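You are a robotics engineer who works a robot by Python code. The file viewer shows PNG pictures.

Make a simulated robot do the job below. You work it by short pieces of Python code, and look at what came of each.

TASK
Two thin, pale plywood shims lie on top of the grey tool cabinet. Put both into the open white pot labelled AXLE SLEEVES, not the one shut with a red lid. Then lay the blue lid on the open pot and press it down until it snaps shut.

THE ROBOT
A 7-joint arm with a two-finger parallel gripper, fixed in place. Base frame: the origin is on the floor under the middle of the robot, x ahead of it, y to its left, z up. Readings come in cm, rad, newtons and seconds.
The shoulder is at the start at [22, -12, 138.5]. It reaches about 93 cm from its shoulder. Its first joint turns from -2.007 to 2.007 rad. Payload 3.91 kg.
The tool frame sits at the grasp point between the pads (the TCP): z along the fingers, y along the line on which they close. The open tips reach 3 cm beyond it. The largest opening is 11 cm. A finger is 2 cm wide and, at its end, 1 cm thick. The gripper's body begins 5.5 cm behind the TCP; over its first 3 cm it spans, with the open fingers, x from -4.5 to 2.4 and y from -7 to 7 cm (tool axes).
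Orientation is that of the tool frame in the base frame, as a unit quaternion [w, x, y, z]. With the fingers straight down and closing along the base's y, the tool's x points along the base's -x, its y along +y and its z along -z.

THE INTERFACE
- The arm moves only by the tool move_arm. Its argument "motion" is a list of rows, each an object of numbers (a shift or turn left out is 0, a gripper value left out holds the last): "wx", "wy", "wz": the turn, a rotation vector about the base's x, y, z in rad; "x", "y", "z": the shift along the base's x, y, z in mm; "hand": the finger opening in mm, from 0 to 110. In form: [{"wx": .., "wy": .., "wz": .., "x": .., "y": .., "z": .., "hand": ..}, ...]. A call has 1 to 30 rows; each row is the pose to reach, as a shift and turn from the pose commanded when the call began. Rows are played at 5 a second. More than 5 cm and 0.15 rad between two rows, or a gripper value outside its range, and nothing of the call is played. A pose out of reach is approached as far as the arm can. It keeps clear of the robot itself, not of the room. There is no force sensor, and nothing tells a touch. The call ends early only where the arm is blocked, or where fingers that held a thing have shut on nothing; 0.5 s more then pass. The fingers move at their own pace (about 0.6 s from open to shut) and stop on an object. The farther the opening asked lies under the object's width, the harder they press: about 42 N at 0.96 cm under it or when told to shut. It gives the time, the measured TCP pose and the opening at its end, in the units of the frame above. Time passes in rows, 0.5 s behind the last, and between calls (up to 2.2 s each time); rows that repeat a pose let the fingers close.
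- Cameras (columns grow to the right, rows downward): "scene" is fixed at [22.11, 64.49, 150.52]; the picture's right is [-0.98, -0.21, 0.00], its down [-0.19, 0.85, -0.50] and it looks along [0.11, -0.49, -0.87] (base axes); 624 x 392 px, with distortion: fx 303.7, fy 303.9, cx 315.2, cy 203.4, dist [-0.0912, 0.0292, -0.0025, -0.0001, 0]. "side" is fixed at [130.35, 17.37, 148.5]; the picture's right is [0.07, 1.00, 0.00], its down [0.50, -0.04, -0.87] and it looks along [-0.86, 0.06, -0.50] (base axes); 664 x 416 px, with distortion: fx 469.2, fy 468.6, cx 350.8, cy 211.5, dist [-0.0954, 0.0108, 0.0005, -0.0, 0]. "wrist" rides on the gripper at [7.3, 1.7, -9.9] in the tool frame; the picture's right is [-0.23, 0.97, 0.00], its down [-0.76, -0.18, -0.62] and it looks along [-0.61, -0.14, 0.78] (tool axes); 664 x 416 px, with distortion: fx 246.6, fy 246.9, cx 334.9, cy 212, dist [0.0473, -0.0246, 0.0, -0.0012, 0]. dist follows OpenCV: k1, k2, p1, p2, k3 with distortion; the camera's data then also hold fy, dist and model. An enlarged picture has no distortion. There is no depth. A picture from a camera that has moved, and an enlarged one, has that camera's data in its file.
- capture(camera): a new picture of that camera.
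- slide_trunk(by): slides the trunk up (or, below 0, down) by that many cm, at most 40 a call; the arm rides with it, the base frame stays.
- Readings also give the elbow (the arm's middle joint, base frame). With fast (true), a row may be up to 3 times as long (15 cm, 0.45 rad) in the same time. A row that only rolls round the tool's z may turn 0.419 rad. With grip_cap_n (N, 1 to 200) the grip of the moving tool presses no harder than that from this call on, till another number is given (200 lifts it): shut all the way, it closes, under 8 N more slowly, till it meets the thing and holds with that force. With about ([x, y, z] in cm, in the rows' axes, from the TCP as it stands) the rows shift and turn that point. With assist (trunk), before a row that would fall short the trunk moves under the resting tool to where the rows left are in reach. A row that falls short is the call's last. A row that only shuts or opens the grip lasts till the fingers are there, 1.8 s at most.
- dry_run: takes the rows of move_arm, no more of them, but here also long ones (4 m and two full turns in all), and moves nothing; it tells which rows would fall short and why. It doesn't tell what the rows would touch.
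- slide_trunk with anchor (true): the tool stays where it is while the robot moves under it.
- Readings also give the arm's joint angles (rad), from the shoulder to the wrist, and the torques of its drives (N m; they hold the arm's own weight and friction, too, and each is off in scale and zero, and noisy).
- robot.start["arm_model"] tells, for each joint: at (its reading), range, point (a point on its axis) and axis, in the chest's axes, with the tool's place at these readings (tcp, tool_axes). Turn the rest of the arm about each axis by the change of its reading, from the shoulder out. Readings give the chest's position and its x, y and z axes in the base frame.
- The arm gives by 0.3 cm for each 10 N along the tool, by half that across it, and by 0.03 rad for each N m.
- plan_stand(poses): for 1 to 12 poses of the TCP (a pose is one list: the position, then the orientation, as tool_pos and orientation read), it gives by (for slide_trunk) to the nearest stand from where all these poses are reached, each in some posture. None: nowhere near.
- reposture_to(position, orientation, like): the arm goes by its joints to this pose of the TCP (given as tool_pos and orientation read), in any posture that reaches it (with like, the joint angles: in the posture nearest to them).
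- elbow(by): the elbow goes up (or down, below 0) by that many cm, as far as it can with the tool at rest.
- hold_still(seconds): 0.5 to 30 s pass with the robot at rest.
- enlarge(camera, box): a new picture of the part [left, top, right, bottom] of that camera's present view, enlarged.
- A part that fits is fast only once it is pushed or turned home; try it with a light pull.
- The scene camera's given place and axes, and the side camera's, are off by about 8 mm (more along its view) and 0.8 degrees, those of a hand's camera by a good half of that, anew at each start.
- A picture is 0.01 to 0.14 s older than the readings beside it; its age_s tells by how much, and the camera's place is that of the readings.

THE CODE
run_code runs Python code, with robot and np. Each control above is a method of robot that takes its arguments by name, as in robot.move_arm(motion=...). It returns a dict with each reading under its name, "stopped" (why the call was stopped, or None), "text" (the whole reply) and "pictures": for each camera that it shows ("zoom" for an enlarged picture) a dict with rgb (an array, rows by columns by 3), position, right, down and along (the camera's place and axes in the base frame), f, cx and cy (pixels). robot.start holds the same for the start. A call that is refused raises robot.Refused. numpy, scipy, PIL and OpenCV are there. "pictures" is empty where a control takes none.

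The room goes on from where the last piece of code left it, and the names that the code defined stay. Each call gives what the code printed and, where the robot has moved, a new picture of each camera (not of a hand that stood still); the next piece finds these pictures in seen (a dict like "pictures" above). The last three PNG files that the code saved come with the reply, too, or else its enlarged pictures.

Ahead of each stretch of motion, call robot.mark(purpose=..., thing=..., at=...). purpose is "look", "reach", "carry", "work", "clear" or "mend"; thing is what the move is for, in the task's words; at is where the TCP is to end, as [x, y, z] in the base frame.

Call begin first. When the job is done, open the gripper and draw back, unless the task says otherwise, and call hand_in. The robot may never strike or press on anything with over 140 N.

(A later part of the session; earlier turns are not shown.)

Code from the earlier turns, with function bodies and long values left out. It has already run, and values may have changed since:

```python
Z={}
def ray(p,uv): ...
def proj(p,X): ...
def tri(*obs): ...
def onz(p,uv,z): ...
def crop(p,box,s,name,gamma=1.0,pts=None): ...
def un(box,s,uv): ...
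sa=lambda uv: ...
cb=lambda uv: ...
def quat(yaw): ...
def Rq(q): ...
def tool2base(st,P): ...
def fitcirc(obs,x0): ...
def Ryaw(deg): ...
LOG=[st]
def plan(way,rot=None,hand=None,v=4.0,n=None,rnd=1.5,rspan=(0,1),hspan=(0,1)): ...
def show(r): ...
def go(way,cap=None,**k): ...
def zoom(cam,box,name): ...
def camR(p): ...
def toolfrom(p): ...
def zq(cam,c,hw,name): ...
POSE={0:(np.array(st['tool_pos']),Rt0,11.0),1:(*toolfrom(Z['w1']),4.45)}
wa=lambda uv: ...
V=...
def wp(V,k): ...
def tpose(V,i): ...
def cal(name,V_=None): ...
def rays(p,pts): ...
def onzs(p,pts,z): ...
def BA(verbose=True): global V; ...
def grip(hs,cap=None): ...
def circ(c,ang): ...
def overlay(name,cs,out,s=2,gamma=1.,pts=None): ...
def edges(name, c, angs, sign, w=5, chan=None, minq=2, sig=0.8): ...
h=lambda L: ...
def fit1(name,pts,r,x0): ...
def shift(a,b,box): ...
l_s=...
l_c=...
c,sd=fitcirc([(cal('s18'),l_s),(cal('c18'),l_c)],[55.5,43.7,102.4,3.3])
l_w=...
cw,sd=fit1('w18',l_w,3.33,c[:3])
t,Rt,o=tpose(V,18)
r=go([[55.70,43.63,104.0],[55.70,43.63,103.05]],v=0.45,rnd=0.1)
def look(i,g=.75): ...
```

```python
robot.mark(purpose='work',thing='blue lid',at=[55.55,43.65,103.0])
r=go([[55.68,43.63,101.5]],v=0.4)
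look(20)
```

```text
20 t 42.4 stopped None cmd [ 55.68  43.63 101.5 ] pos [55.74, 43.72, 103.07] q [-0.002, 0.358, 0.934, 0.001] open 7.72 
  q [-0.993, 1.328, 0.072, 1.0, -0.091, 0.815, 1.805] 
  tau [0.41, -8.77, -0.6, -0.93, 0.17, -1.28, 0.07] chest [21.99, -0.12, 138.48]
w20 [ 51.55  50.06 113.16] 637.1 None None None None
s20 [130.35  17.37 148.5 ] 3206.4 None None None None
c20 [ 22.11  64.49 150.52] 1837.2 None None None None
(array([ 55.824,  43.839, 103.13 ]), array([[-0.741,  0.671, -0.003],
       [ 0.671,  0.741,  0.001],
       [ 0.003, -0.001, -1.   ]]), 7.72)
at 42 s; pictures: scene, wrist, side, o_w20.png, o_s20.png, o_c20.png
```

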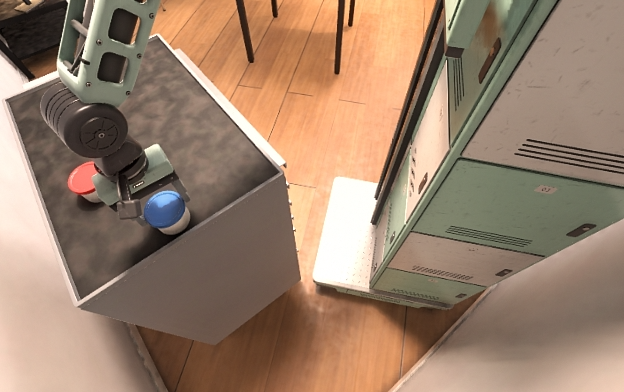

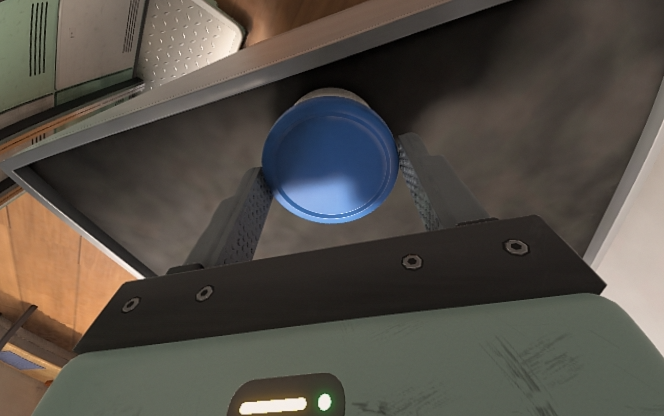

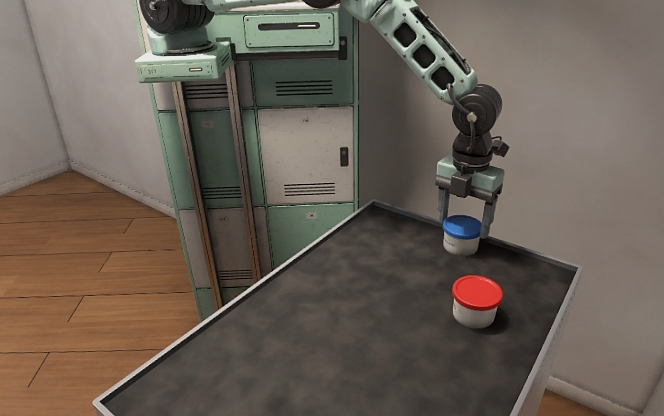

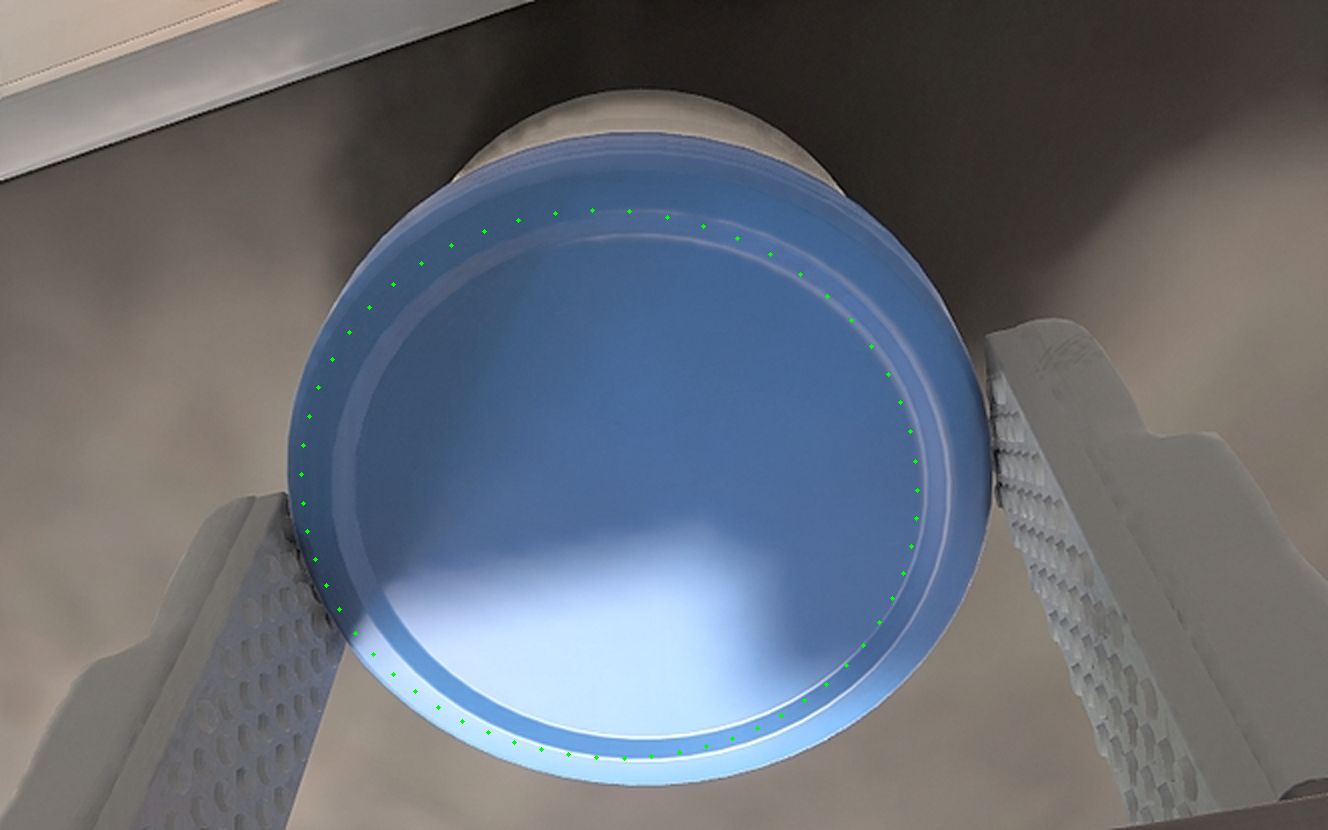

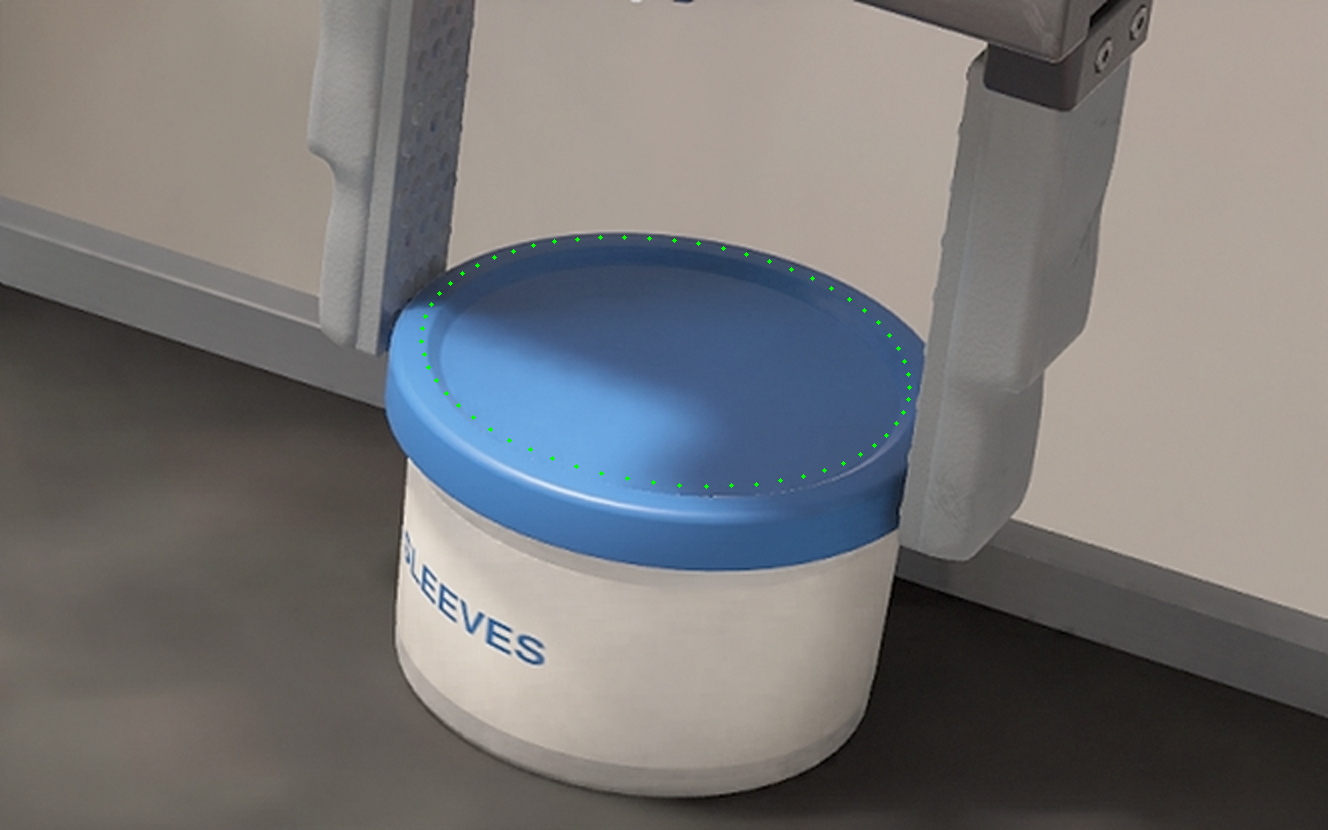

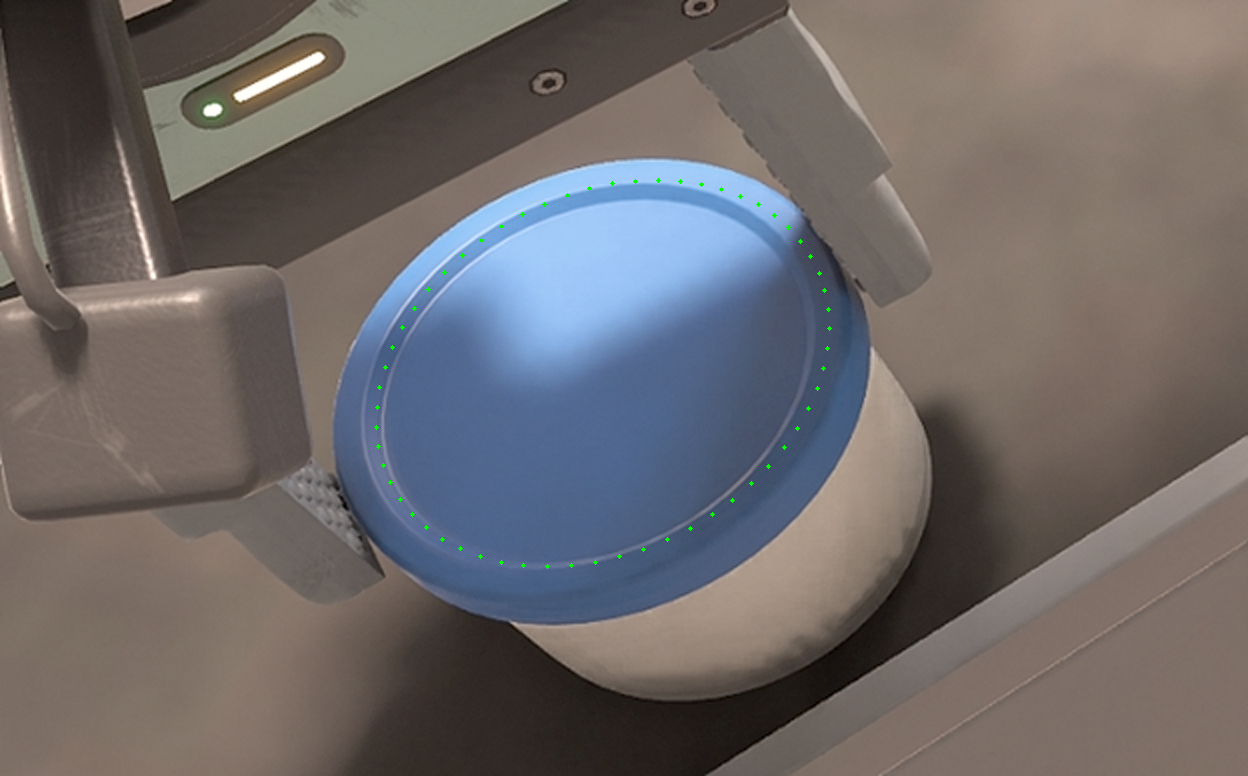

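```python
robot.mark(purpose='work',thing='blue lid',at=[55.6,43.7,103.9])
r=go([[55.70,43.68,103.75]],v=0.7)
look(21)
```

```text
21 t 43.8 stopped None cmd [ 55.7   43.68 103.75] pos [55.51, 43.57, 103.86] q [-0.002, 0.358, 0.934, 0.001] open 7.72 
  q [-0.995, 1.3, 0.07, 1.037, -0.087, 0.806, 1.806] 
  tau [0.36, -27.57, -0.83, -5.08, 0.11, -0.17, 0.08] chest [22.07, 0.05, 138.46]
w21 [ 51.23  49.8  113.89] 637.1 None None None None
s21 [130.35  17.37 148.5 ] 3206.4 None None None None
c21 [ 22.11  64.49 150.52] 1837.2 None None None None
(array([ 55.501,  43.586, 103.854]), array([[-0.742,  0.67 , -0.004],
       [ 0.67 ,  0.742,  0.002],
       [ 0.004, -0.001, -1.   ]]), 7.72)
at 44 s; pictures: scene, wrist, side, o_w21.png, o_s21.png, o_c21.png
```

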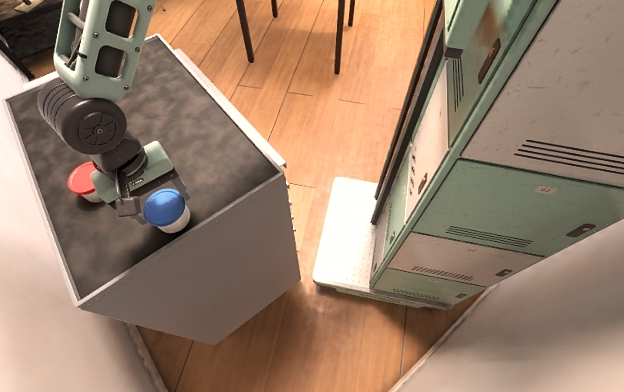

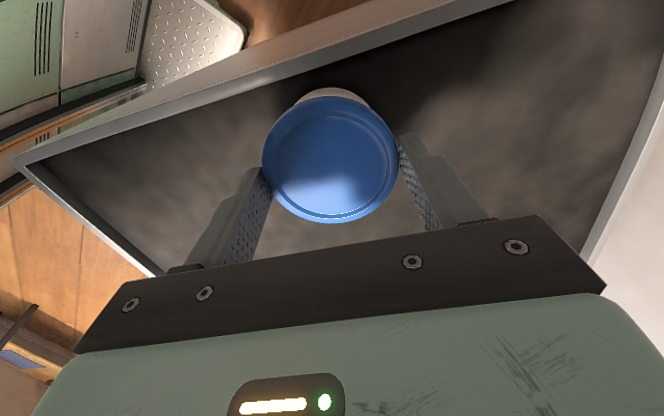

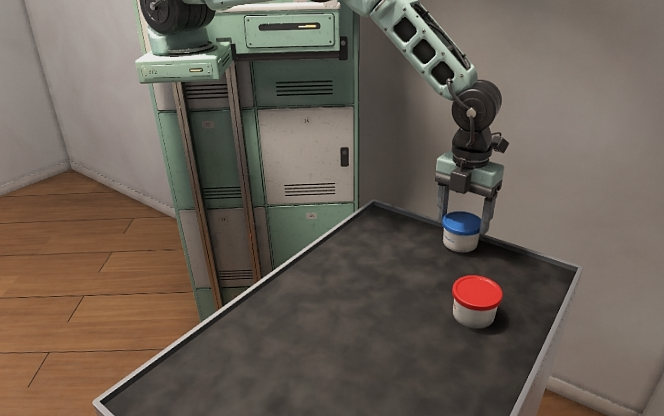

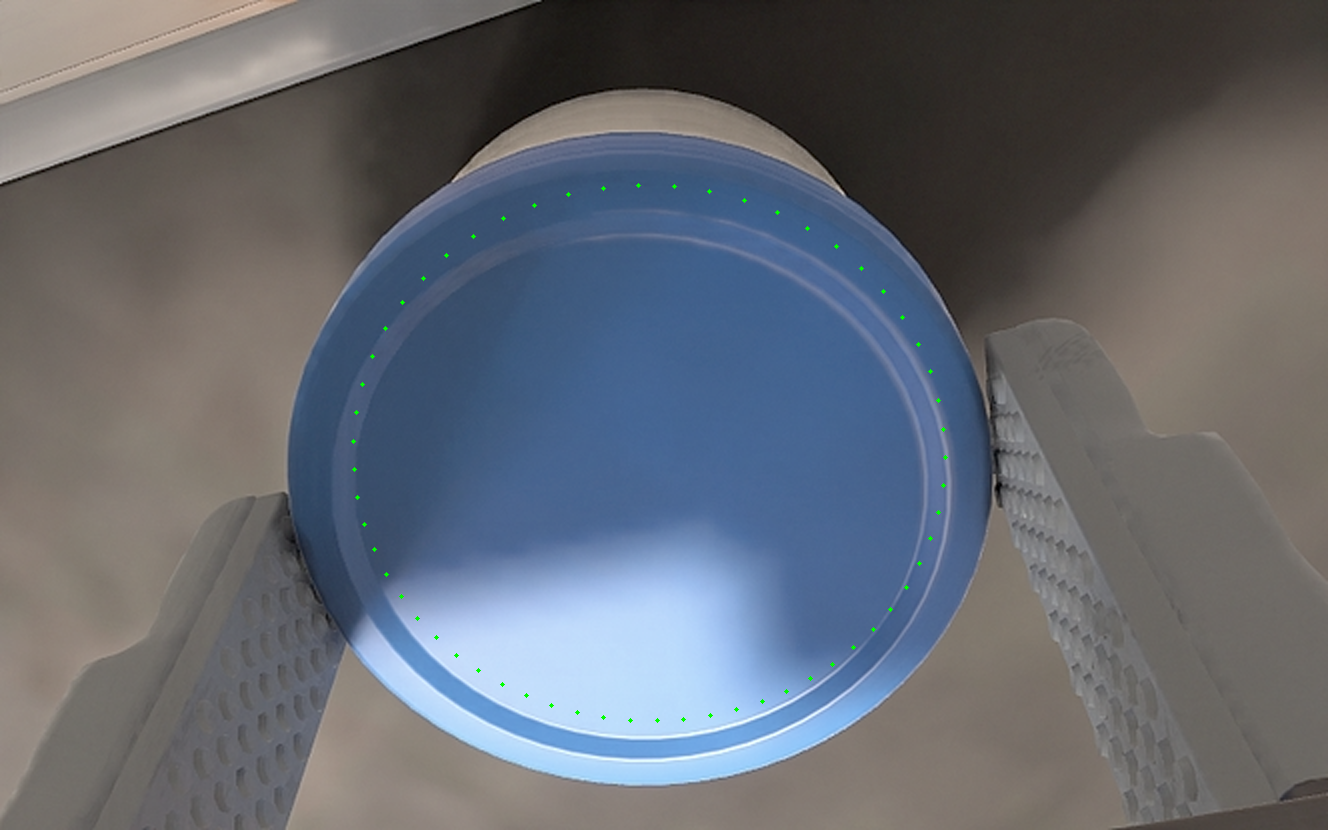

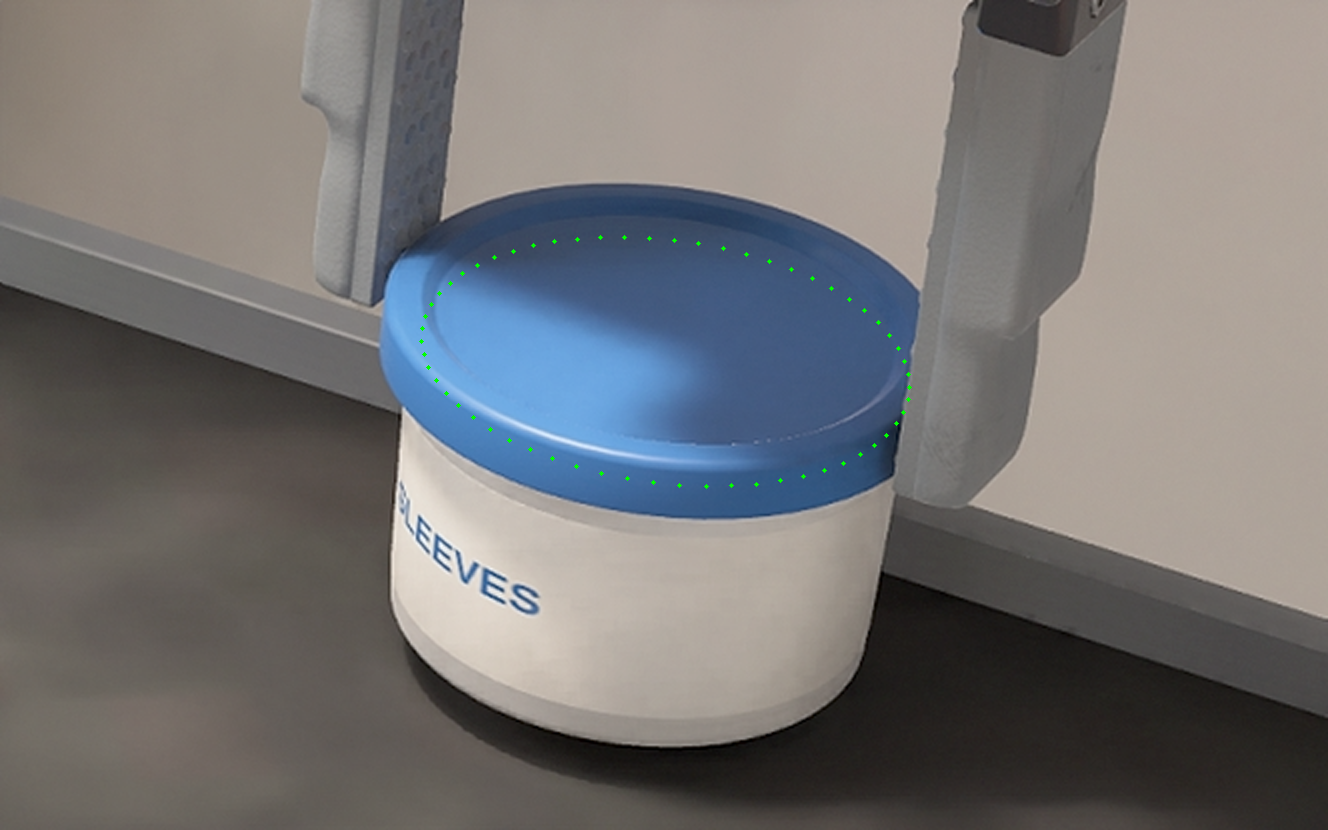

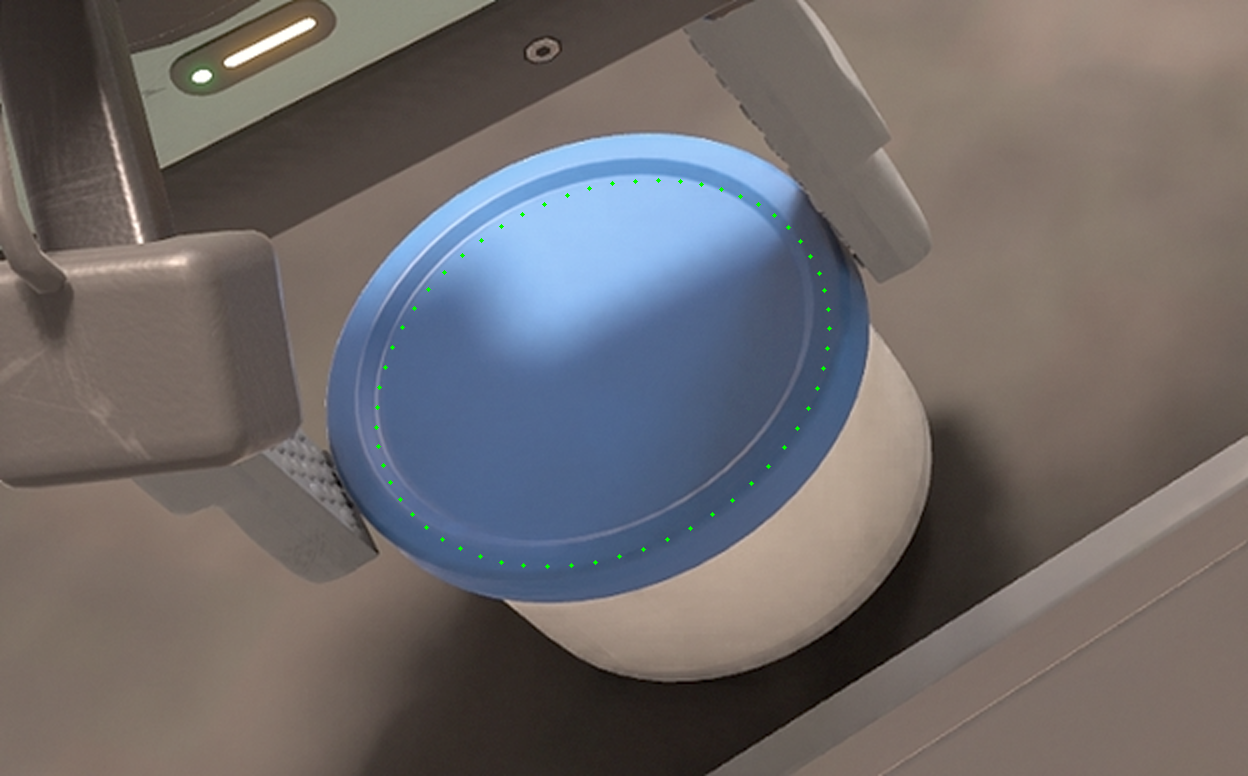

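```python
robot.mark(purpose='carry',thing='white pot with the blue lid',at=[55.55,43.65,103.1])
r=go([[55.70,43.68,102.88]],v=0.45)
robot.mark(purpose='clear',thing='blue lid',at=[54,41.5,117])
r=grip([98])
print(r['opening'])
if r['opening']>9:
    r=go([[55.7,43.68,108],[54,41.5,117]],v=3.5,hand=110,hspan=(0,.4))
zoom('side',[420,198,505,258],'sF');zoom('scene',[122,178,212,240],'cF')
home=np.r_[V['rin2'][:2],100.92,3.31]
overlay('sF',[home],'a');overlay('cF',[home],'b')
```

```text
22 t 44.5 stopped None cmd [ 55.7   43.68 102.88] pos [55.45, 43.55, 103.19] q [-0.002, 0.358, 0.934, 0.0] open 7.72 
  q [-0.997, 1.314, 0.068, 1.03, -0.087, 0.801, 1.805] 
  tau [0.33, -24.07, -0.57, -5.24, 0.06, -0.45, 0.05] chest [22.05, 0.03, 138.48]
23 t 45.0 stopped None cmd [ 55.7   43.68 102.88] pos [55.46, 43.63, 102.97] q [-0.002, 0.358, 0.934, -0.002] open 9.81 
  q [-0.997, 1.318, 0.068, 1.026, -0.087, 0.801, 1.805] 
  tau [0.58, -27.25, -0.51, -5.05, -0.04, -0.22, 0.04] chest [22.07, 0.04, 138.45]
9.81
24 t 46.7 stopped None cmd [ 54.   41.5 117. ] pos [54.05, 41.22, 117.16] q [-0.002, 0.358, 0.934, 0.001] open 10.99 
  q [-0.974, 0.979, 0.098, 1.299, -0.099, 0.869, 1.824] 
  tau [0.46, -24.74, -0.04, -5.14, -0.02, -0.11, -0.03] chest [22.2, 0.01, 138.38]
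sF [130.35  17.37 148.5 ] 3206.4 None None None None
cF [ 22.11  64.49 150.52] 1837.2 None None None None
at 47 s; pictures: scene, wrist, side, cF.png, a.png, b.png
```

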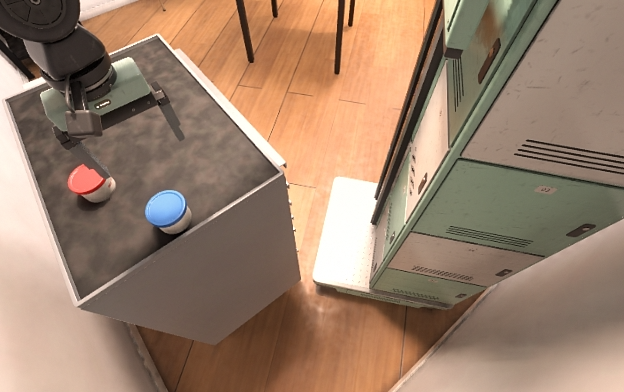

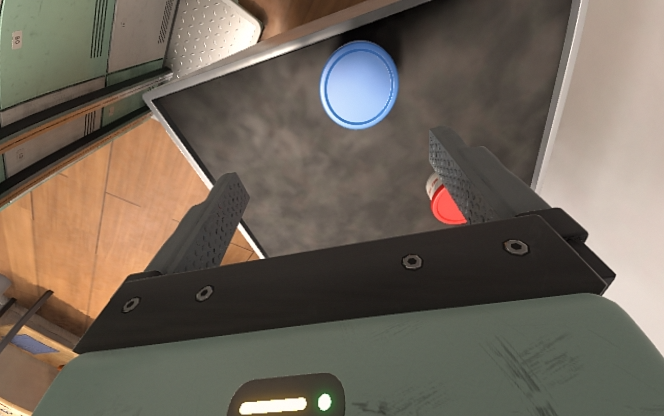

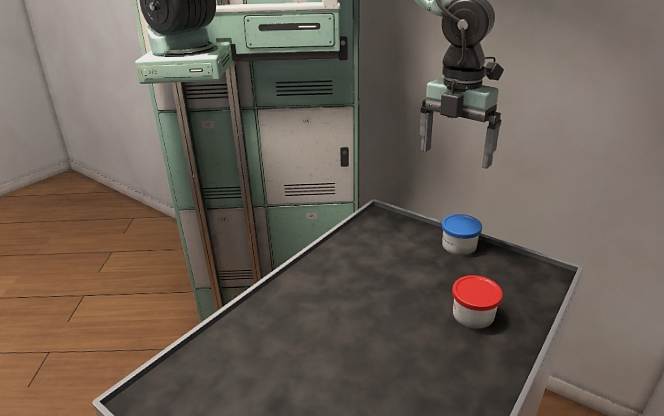

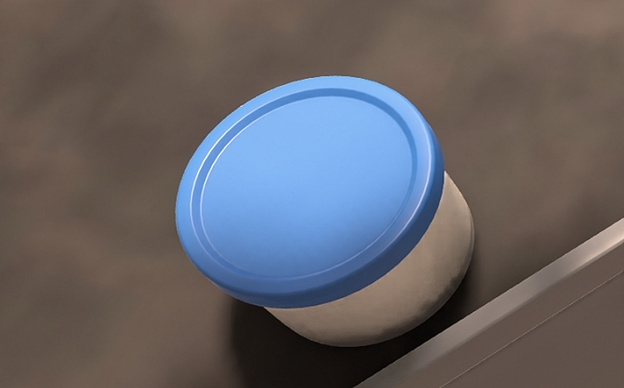

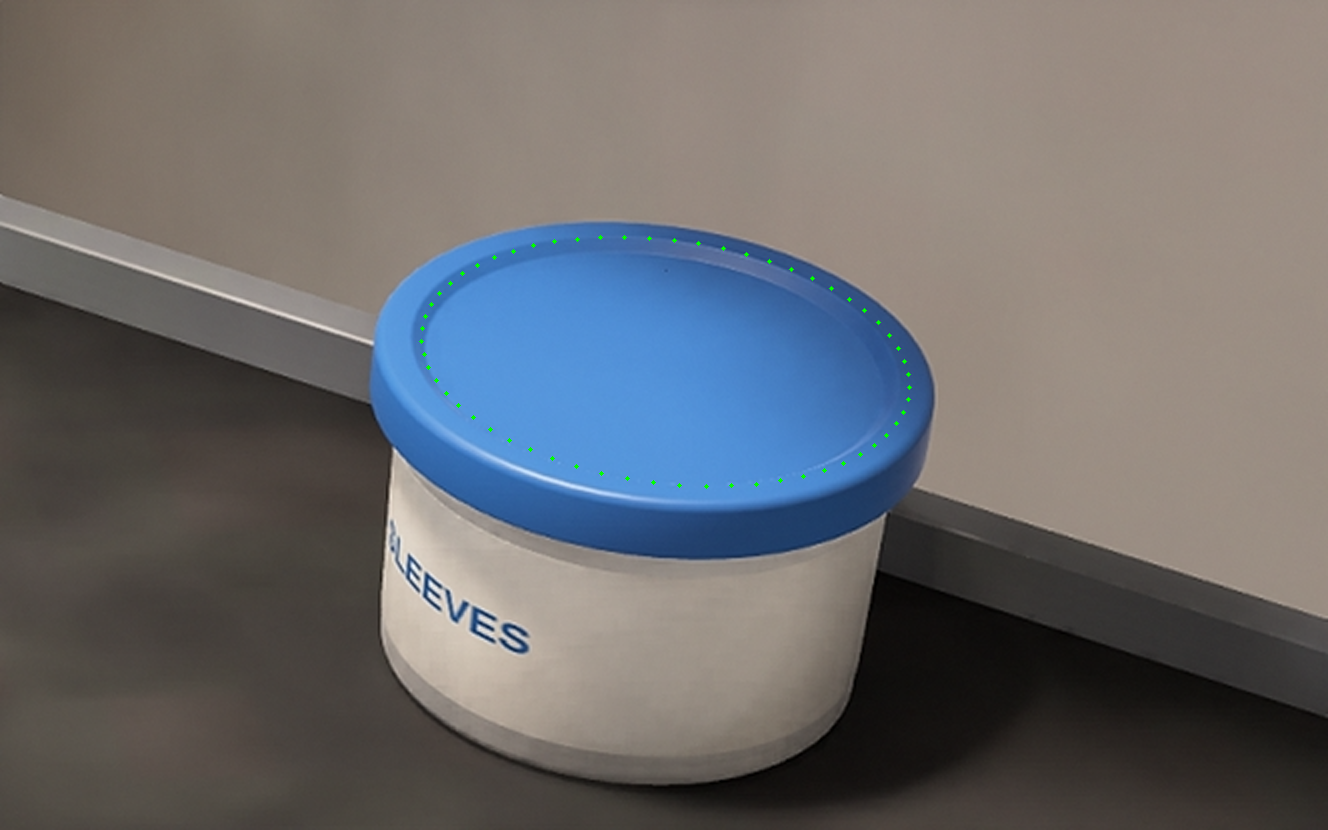

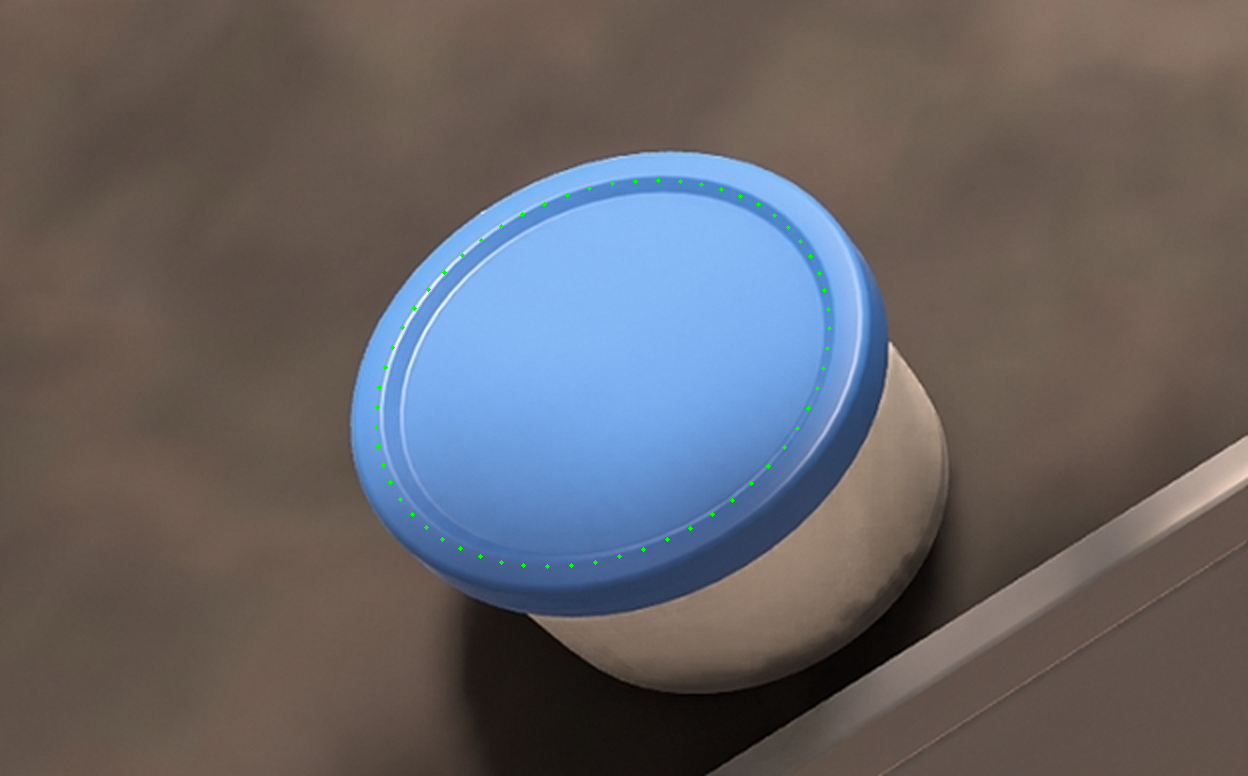

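Request:
hand_in()

```text
Handed in.
```

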